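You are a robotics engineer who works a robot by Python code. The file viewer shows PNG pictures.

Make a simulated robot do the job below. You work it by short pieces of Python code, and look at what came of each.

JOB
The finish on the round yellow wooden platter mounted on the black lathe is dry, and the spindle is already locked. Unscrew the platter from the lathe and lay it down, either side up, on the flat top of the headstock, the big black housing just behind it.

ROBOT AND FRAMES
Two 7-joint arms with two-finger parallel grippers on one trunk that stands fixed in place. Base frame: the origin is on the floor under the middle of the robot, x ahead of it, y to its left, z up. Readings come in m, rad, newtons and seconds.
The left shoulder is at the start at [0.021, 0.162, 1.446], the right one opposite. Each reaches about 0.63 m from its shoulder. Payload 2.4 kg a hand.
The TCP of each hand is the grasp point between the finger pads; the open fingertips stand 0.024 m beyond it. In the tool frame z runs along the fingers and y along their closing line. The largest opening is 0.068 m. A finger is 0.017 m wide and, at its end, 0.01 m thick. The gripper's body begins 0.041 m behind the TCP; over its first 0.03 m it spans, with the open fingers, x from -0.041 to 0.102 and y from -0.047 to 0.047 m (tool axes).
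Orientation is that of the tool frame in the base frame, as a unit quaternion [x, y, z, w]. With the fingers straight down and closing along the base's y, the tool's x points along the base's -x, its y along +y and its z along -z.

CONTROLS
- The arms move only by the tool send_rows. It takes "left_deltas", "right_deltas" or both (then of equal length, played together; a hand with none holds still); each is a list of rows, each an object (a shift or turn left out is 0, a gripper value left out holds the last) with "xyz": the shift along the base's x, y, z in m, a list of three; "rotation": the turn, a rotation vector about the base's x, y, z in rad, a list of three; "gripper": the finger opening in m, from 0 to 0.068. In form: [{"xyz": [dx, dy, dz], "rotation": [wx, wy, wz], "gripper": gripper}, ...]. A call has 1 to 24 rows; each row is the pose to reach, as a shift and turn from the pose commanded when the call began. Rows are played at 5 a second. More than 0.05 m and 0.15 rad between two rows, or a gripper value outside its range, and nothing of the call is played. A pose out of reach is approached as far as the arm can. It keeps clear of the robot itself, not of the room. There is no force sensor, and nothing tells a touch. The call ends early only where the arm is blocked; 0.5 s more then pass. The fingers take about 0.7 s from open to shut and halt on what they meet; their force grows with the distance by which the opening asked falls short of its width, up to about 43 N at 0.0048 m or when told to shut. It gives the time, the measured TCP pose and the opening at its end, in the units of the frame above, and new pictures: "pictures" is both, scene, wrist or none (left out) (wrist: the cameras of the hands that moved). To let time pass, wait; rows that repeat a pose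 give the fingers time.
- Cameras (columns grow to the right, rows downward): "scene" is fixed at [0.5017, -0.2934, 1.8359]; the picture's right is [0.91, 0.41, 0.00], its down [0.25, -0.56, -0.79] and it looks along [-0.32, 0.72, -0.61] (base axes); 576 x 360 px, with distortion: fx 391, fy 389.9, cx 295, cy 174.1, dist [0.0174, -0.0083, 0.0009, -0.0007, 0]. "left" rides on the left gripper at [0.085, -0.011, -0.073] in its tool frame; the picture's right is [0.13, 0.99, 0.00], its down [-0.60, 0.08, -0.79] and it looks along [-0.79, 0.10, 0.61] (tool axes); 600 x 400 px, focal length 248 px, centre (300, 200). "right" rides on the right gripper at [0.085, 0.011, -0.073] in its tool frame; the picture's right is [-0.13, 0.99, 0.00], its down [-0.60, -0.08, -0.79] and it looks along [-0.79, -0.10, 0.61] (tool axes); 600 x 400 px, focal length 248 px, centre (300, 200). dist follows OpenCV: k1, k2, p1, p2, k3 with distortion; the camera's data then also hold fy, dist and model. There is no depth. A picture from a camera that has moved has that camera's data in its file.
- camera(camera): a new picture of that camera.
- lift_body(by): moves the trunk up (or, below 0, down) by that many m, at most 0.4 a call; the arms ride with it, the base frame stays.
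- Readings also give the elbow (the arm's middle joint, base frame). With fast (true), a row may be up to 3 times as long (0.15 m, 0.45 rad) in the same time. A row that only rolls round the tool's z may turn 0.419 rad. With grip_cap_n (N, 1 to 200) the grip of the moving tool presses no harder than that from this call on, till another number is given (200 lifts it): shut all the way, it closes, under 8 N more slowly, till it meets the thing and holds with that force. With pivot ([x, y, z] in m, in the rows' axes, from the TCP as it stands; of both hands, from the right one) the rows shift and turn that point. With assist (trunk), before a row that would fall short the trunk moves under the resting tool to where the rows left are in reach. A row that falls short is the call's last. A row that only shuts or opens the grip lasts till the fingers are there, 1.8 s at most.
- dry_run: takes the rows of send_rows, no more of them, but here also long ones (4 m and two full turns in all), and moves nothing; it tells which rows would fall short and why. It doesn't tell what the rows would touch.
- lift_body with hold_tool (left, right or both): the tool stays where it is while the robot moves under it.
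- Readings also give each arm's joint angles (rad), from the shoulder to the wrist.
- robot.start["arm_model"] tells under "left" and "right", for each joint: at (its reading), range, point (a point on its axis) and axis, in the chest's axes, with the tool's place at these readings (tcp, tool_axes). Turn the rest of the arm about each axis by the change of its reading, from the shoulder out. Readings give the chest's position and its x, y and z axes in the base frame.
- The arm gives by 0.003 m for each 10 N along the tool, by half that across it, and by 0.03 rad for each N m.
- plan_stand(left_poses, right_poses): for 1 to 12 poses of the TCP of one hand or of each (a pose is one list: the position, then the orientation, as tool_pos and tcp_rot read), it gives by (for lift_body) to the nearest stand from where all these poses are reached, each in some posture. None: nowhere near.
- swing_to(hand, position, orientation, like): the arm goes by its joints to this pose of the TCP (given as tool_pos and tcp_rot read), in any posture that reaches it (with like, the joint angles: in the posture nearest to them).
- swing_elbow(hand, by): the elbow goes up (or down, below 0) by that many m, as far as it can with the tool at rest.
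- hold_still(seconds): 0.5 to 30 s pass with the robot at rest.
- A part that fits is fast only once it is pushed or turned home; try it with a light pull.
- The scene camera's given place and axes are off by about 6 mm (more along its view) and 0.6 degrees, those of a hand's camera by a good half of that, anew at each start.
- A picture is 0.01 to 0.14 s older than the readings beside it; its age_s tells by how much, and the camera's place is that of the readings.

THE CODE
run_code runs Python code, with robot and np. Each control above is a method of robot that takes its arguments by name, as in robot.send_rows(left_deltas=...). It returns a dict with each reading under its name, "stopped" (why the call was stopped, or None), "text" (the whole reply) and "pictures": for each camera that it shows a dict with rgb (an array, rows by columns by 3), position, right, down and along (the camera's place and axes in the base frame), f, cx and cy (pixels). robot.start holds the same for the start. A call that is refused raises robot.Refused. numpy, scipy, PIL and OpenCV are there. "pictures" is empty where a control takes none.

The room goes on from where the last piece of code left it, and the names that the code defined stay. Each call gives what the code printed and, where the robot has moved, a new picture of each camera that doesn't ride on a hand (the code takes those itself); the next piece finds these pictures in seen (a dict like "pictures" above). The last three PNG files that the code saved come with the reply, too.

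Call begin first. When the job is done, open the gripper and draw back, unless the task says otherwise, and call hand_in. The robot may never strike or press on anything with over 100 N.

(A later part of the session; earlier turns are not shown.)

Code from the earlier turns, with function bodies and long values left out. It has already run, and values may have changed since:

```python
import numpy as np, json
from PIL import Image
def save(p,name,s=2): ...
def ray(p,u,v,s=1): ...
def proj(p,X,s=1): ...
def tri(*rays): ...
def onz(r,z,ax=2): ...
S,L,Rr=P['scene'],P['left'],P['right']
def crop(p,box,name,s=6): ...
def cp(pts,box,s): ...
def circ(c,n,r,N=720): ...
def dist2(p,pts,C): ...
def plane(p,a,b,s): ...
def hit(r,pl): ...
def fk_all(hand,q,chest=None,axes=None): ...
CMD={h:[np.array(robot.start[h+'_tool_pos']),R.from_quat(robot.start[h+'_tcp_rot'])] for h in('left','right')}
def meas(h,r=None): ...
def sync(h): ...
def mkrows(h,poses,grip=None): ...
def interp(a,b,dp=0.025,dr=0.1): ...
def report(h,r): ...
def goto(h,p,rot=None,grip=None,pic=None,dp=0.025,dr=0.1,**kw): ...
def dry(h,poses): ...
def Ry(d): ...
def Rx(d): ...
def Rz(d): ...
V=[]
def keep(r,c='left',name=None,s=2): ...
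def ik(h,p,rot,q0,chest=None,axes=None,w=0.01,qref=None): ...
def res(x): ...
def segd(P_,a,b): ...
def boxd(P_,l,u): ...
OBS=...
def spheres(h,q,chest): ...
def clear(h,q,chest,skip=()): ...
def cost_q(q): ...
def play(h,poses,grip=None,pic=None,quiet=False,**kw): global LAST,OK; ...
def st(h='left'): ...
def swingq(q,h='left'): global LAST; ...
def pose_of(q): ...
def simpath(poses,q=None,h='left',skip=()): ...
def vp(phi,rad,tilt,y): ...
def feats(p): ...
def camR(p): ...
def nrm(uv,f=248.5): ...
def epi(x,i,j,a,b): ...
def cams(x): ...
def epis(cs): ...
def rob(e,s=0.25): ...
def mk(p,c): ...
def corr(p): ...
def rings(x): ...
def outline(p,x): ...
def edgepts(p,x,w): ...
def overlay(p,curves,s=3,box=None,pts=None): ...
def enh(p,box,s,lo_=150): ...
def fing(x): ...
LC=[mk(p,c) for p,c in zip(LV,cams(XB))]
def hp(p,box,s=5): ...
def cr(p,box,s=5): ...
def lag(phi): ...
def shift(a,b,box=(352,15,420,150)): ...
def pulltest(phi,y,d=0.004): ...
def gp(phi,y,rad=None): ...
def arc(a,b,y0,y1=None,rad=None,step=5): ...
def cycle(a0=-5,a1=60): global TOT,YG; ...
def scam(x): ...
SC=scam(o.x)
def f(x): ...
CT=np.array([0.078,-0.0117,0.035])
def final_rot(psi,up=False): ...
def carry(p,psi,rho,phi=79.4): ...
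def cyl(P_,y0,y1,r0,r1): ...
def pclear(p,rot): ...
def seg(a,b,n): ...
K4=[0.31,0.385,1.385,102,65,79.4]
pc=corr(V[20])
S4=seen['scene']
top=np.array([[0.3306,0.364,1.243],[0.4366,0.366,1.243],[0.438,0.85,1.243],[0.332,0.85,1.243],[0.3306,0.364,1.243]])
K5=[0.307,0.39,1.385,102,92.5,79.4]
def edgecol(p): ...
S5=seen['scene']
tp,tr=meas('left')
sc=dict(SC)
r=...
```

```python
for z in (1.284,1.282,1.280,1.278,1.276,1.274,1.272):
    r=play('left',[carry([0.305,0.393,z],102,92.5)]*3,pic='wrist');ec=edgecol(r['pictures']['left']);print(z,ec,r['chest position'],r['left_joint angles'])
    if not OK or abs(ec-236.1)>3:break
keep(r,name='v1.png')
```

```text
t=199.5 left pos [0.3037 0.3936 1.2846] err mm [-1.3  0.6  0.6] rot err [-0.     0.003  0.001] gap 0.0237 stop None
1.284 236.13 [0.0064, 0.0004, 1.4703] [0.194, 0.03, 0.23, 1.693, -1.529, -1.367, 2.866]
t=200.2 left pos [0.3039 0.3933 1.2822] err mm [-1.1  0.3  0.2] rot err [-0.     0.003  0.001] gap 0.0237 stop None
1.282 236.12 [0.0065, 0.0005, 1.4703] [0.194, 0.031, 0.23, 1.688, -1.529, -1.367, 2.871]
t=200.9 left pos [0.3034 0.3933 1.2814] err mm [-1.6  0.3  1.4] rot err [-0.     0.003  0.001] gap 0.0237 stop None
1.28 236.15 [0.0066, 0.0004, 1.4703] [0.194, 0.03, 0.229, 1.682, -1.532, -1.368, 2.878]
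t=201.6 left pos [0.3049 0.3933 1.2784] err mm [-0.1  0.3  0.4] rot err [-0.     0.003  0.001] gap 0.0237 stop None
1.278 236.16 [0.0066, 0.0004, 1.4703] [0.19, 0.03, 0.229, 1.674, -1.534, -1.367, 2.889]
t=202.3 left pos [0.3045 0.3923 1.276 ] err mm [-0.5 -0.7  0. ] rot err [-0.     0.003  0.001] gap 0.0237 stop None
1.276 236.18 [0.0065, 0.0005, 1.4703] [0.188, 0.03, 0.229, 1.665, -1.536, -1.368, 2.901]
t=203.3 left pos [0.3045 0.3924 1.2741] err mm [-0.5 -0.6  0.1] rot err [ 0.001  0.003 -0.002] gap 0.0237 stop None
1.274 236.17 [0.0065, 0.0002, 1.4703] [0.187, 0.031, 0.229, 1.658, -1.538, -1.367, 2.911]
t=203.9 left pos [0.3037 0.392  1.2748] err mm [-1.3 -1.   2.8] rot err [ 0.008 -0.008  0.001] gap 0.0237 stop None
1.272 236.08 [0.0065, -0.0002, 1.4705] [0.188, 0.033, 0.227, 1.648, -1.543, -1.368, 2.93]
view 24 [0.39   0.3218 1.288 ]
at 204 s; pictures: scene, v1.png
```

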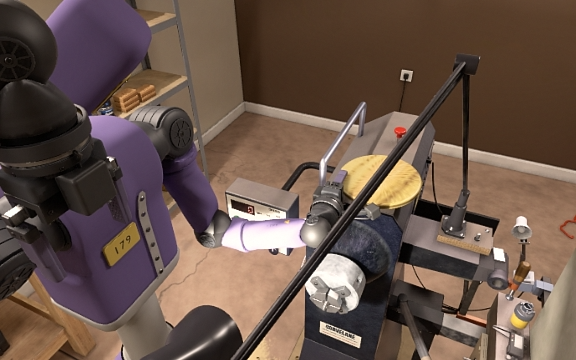

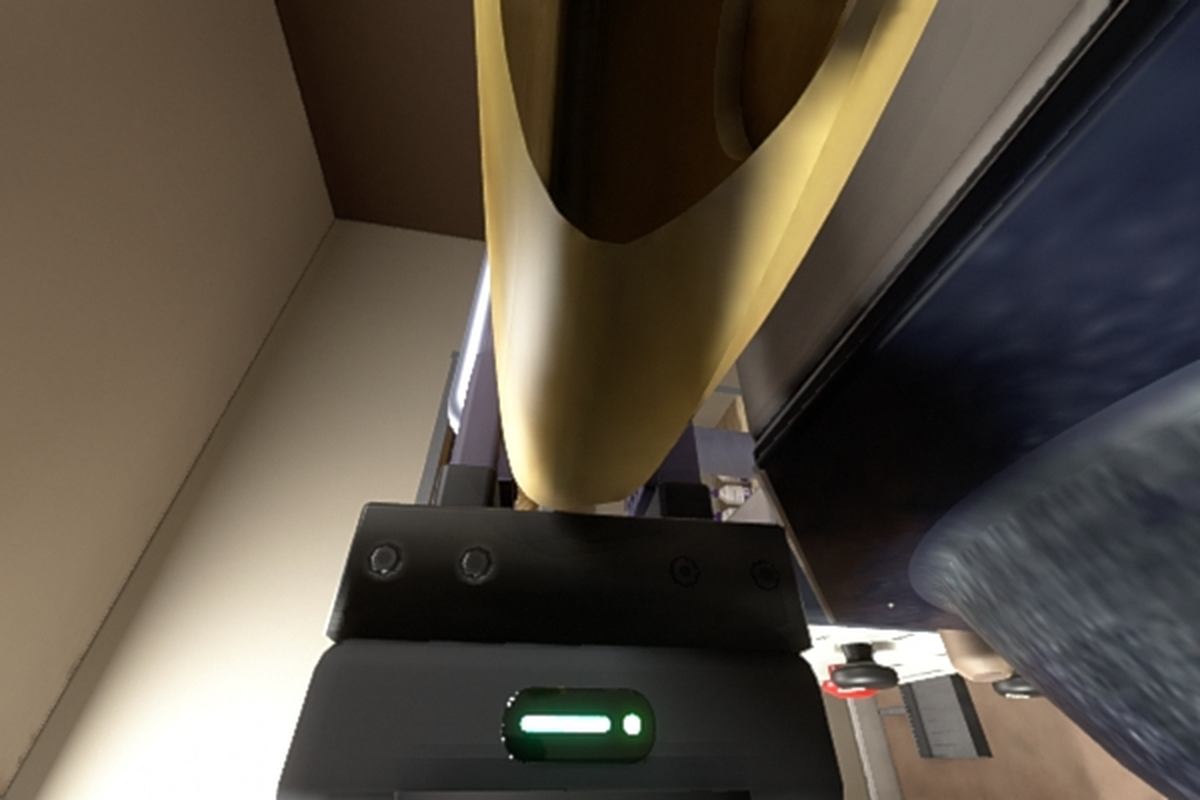

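```python
pz=carry([0.305,0.393,1.273],102,92)
r=play('left',[pz]*2)
r=play('left',[pz]*3,grip=0.028,pic='wrist');print(edgecol(r['pictures']['left']))
r=play('left',[pz]*4,grip=0.038,pic='wrist');keep(r,name='v1.png')
```

```text
t=204.4 left pos [0.3039 0.392  1.2752] err mm [-1.1 -1.   2.2] rot err [ 0.007 -0.01   0.003] gap 0.0237 stop None
t=205.4 left pos [0.3041 0.3917 1.2748] err mm [-0.9 -1.3  1.8] rot err [0.002 0.006 0.001] gap 0.0279 stop None
229.06
t=207.2 left pos [0.3036 0.3942 1.273 ] err mm [-1.4  1.2  0. ] rot err [0.004 0.009 0.004] gap 0.0378 stop None
view 25 [0.3905 0.3224 1.2855]
at 207 s; pictures: scene, v1.png
```

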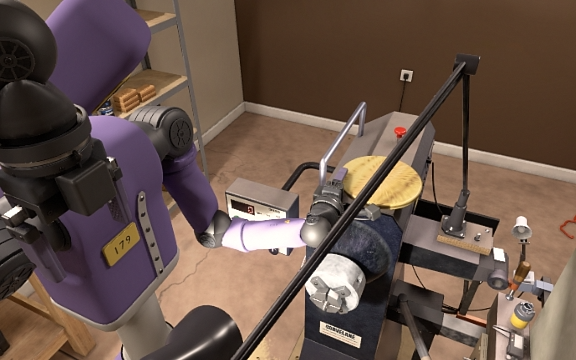

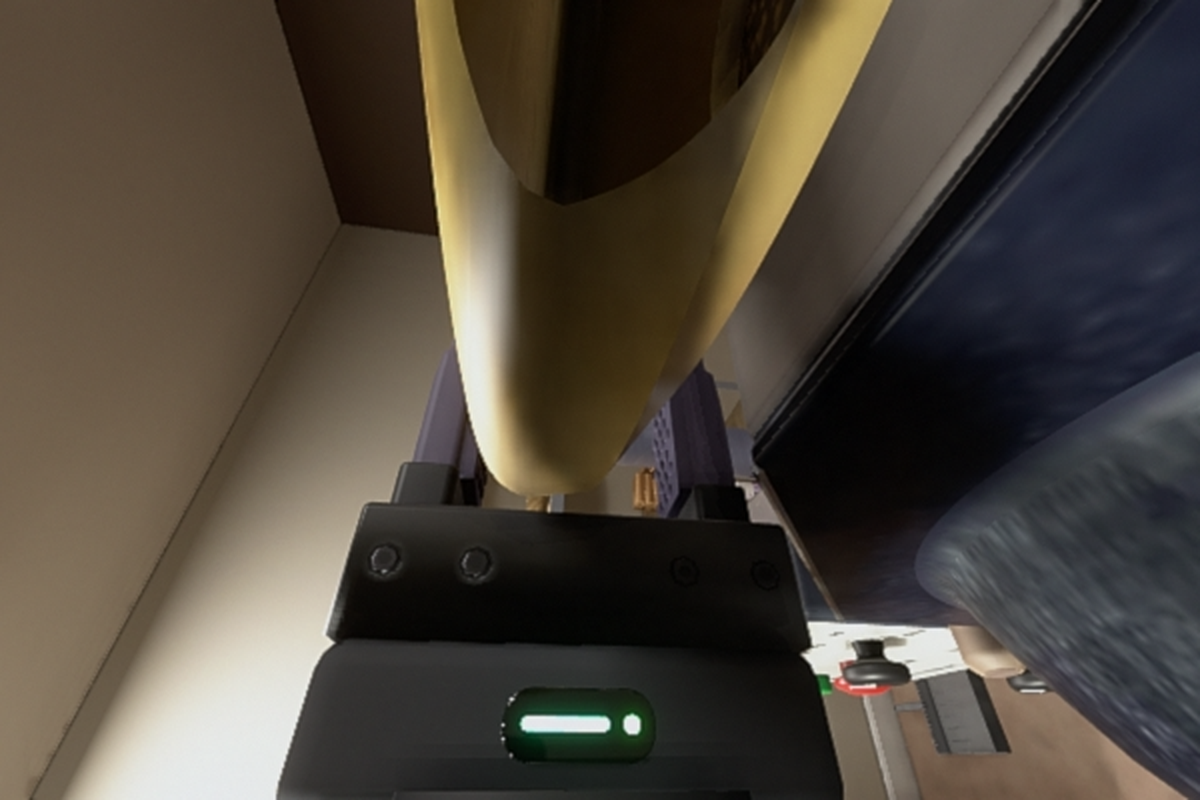

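```python
r=play('left',[carry([0.305,0.393,1.275],102,91)]*3,grip=0.046)
path=interp(CMD['left'],carry([0.297,0.31,1.277],102,91),dp=0.01)
d=dry('left',path)
if 'every row' in d['text']:
    r=play('left',path,pic='wrist');keep(r,name='v1.png');st()
```

```text
t=207.9 left pos [0.3029 0.3926 1.275 ] err mm [-2.1 -0.4  0. ] rot err [0.002 0.    0.001] gap 0.046 stop None
every row is in reach
t=210.3 left pos [0.2969 0.3094 1.2781] err mm [-0.1 -0.6  1.1] rot err [0.002 0.    0.004] gap 0.046 stop None
view 26 [0.3813 0.2381 1.2884]
q [0.133, -0.126, 0.04, 1.74, -1.702, -1.534, 2.871] elbow [0.077, 0.1321, 1.2383] chest [0.0042, 0.0002, 1.4692]
at 210 s; pictures: scene, v1.png
```

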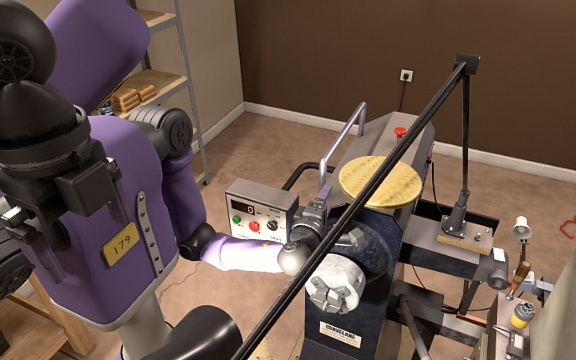

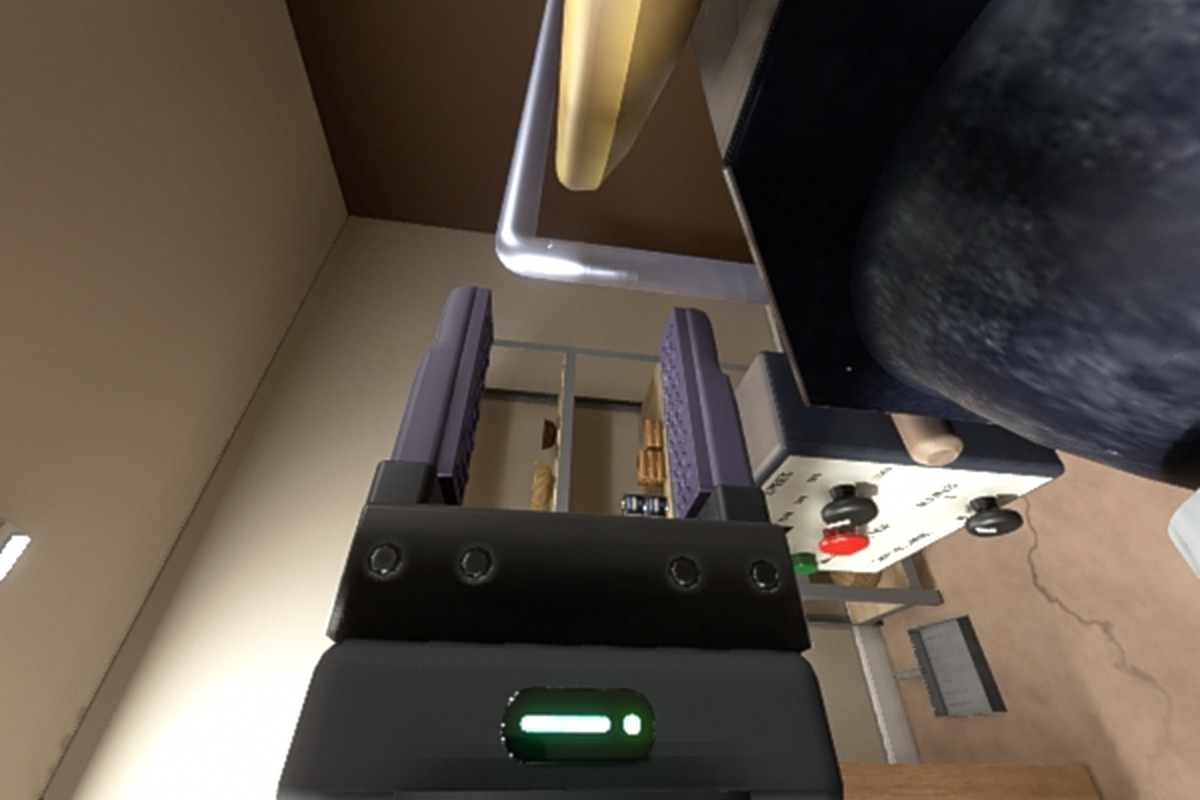

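```python
LAST=robot.lift_body(by=0.075);CMD['left'][0]=CMD['left'][0]+[0,0,0.075];report('left',LAST);sync('right')
OBS['plat']=lambda P_:boxd(P_,[0.29,0.33,1.24],[0.48,0.525,1.292])
path=interp(CMD['left'],carry([0.27,0.25,1.33],28,75),dr=0.08);simpath(path);d=dry('left',path)
if 'every row' in d['text']:
    r=play('left',path,grip=0.068,pic='wrist');keep(r,name='v1.png');st()
```

```text
t=211.7 left pos [0.2961 0.308  1.3522] err mm [-0.9 -2.   0.2] rot err [0.002 0.    0.004] gap 0.046 stop None
end q [-0.69  0.5  -0.07  2.32 -1.19 -0.69  2.86] worst ('plat', 0.006)
every row is in reach
t=215.6 left pos [0.2688 0.2499 1.3304] err mm [-1.2 -0.1  0.4] rot err [ 0.002  0.    -0.002] gap 0.068 stop None
view 27 [0.2251 0.1467 1.3222]
q [-0.716, 0.463, -0.051, 2.34, -1.206, -0.658, 2.845] elbow [-0.1041, 0.2657, 1.3685] chest [0.0022, 0.0011, 1.5451]
at 216 s; pictures: scene, v1.png
```

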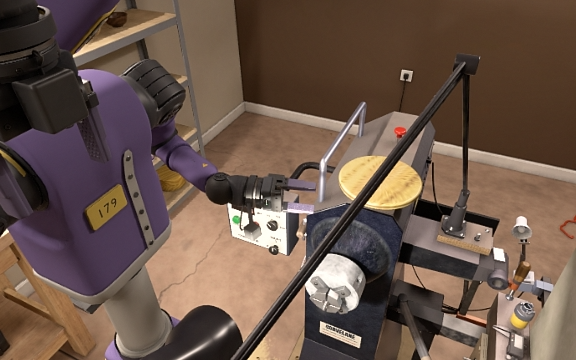

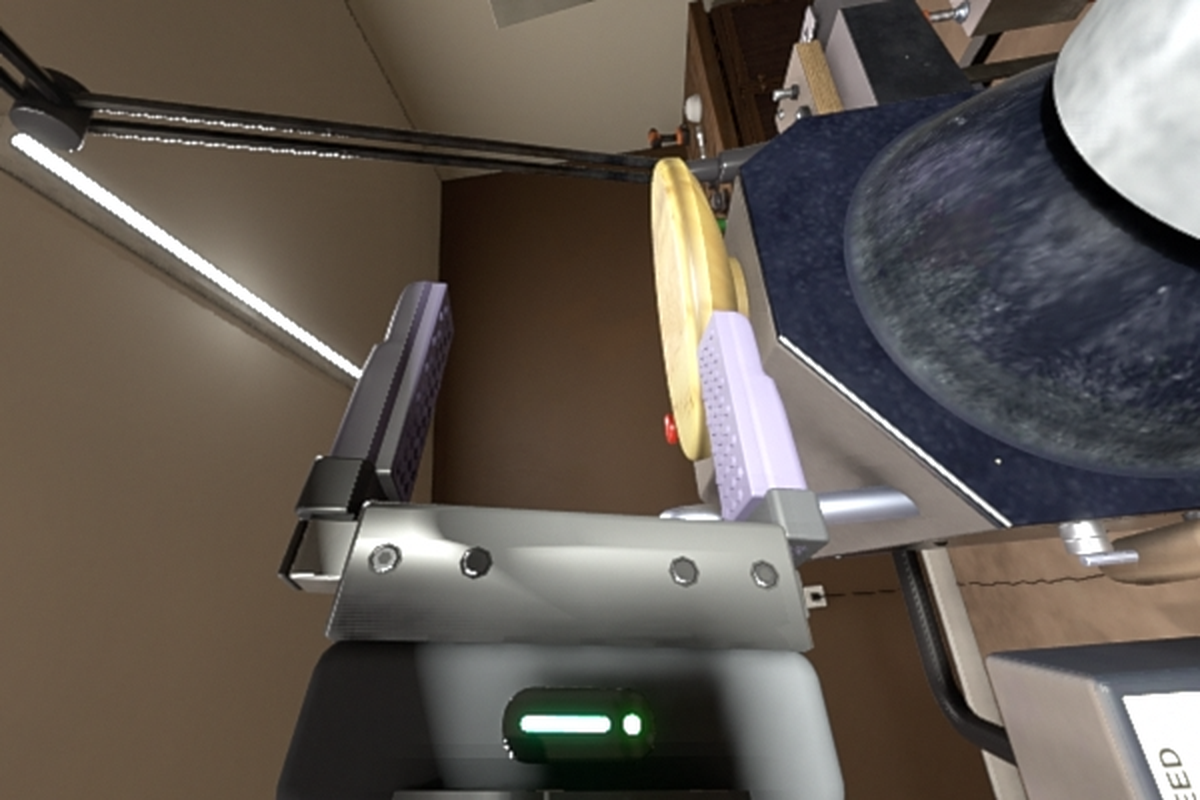

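```python
pc=corr(V[27]);Sa=seen['scene']
LAST=robot.hold_still(seconds=4)
Sb=robot.camera(camera='scene')['pictures']['scene']
pts=[((u+.5)/2-.5,(v+.5)/2-.5) for u,v in[(660,162),(652,190),(653,250),(660,330),(672,410),(688,456)]]
crop(Sb,(320,140,440,225),'b.png',8)
Cc=circ(np.array([0.386,0.427,1.288]),np.array([0,0,1.]),0.093)
overlay(pc,[Cc,top,circ(np.array([0.386,0.427,1.243]),np.array([0,0,1.]),0.031)],6,(300,60,420,250)).rotate(-90,expand=True).save('a.png')
print('platter region change',np.abs(Sa['rgb'][150:215,335:425].astype(float)-Sb['rgb'][150:215,335:425]).mean())
Image.fromarray(np.hstack([cr(S,(200,30,560,360),2),cr(Sb,(200,30,560,360),2)])).save('c.png')
```

```text
platter region change 0.9542450142450143
at 220 s; pictures: scene, b.png, a.png, c.png
```

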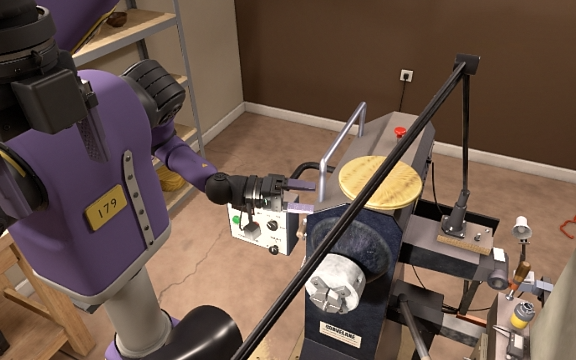

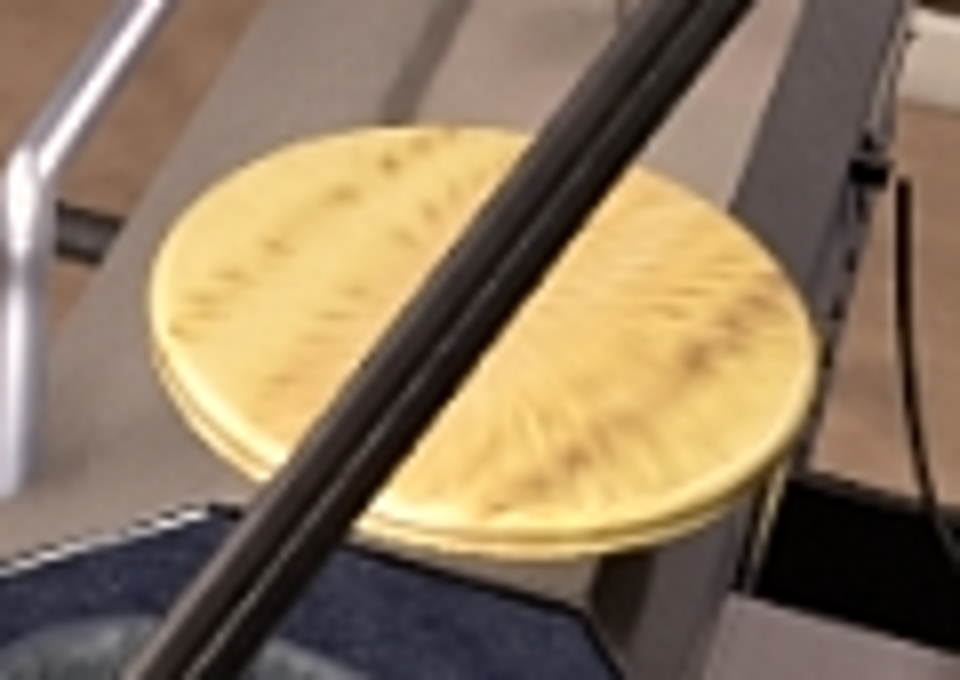

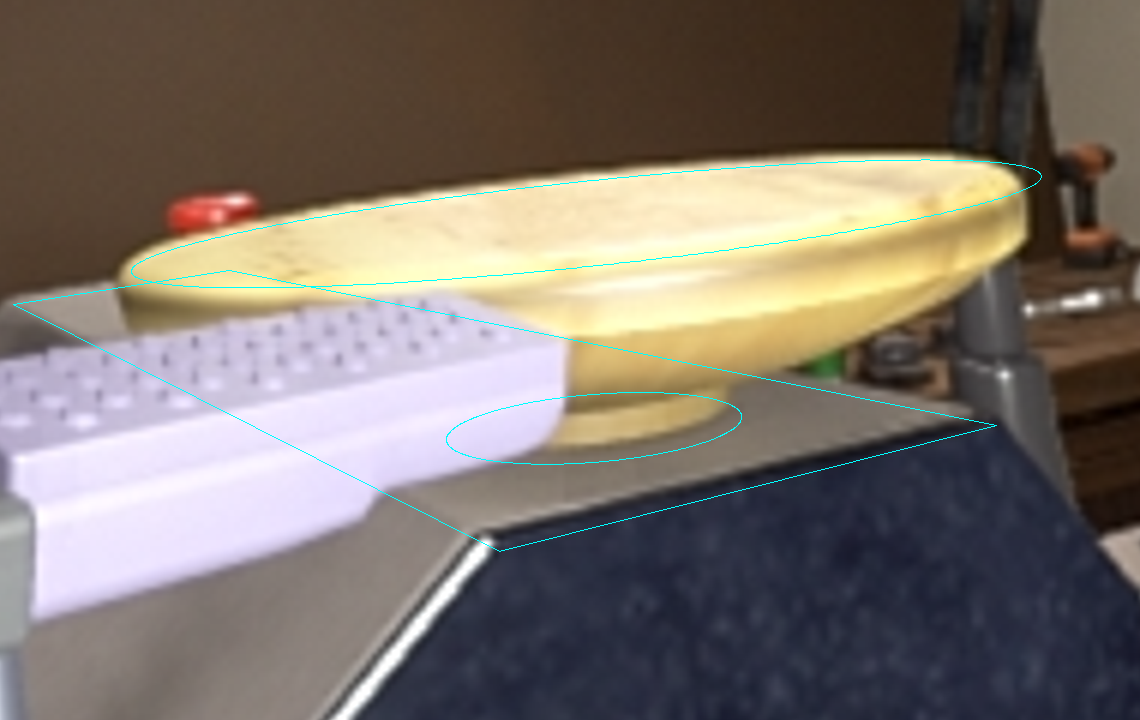

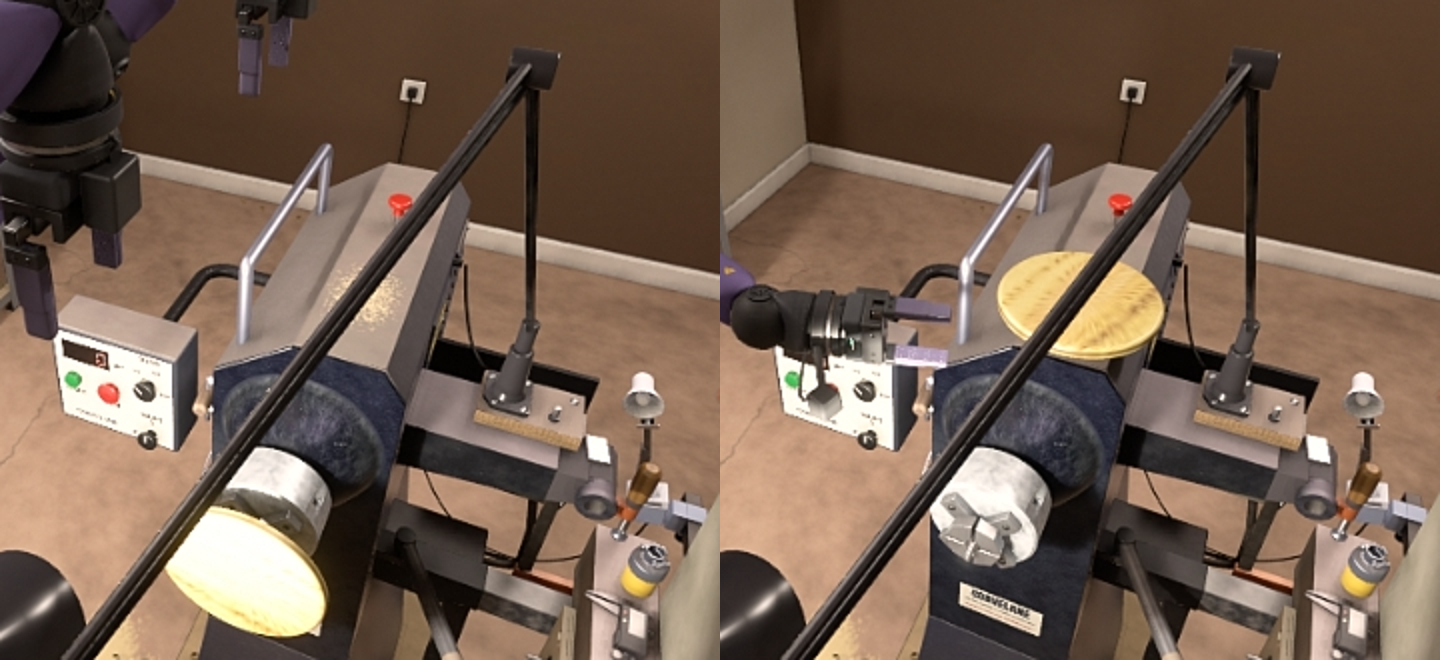

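```python
LAST=robot.lift_body(by=0.08);print(LAST['text'])
```

```text
time: 221.1
left_tool_pos: [0.2692, 0.2482, 1.4105]
left_tcp_rot: [-0.524, 0.5, -0.331, 0.605]
left_finger_gap: 0.068
left_joint angles: [-0.667, -0.094, 0.237, 2.342, -0.375, -0.162, 1.759]
left_elbow: [-0.1081, 0.1456, 1.4254]
right_tool_pos: [0.2205, -0.1448, 1.7396]
right_tcp_rot: [0.0, 1.0, 0.0, -0.001]
right_finger_gap: 0.0681
right_joint angles: [2.646, 0.747, -1.733, 1.696, -0.675, 2.012, -2.046]
right_elbow: [0.1153, -0.3084, 1.7942]
trunk travel left (down, up): [-0.838, 0.011]
chest position: [0.0029, -0.0002, 1.6255]
chest axes: [[1.0, 0.0, -0.0014], [0.0, 1.0, 0.0008], [0.0014, -0.0008, 1.0]]
at 221 s; pictures: scene
```

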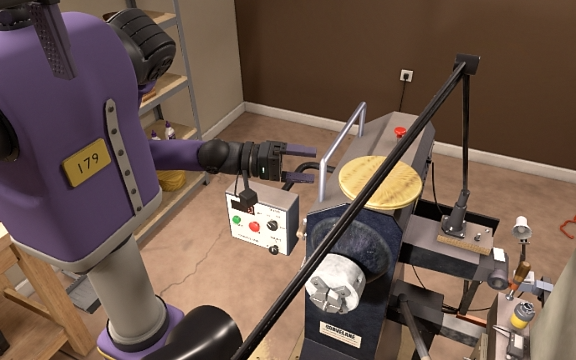

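Request:
hand_in()

```text
Handed in.
```

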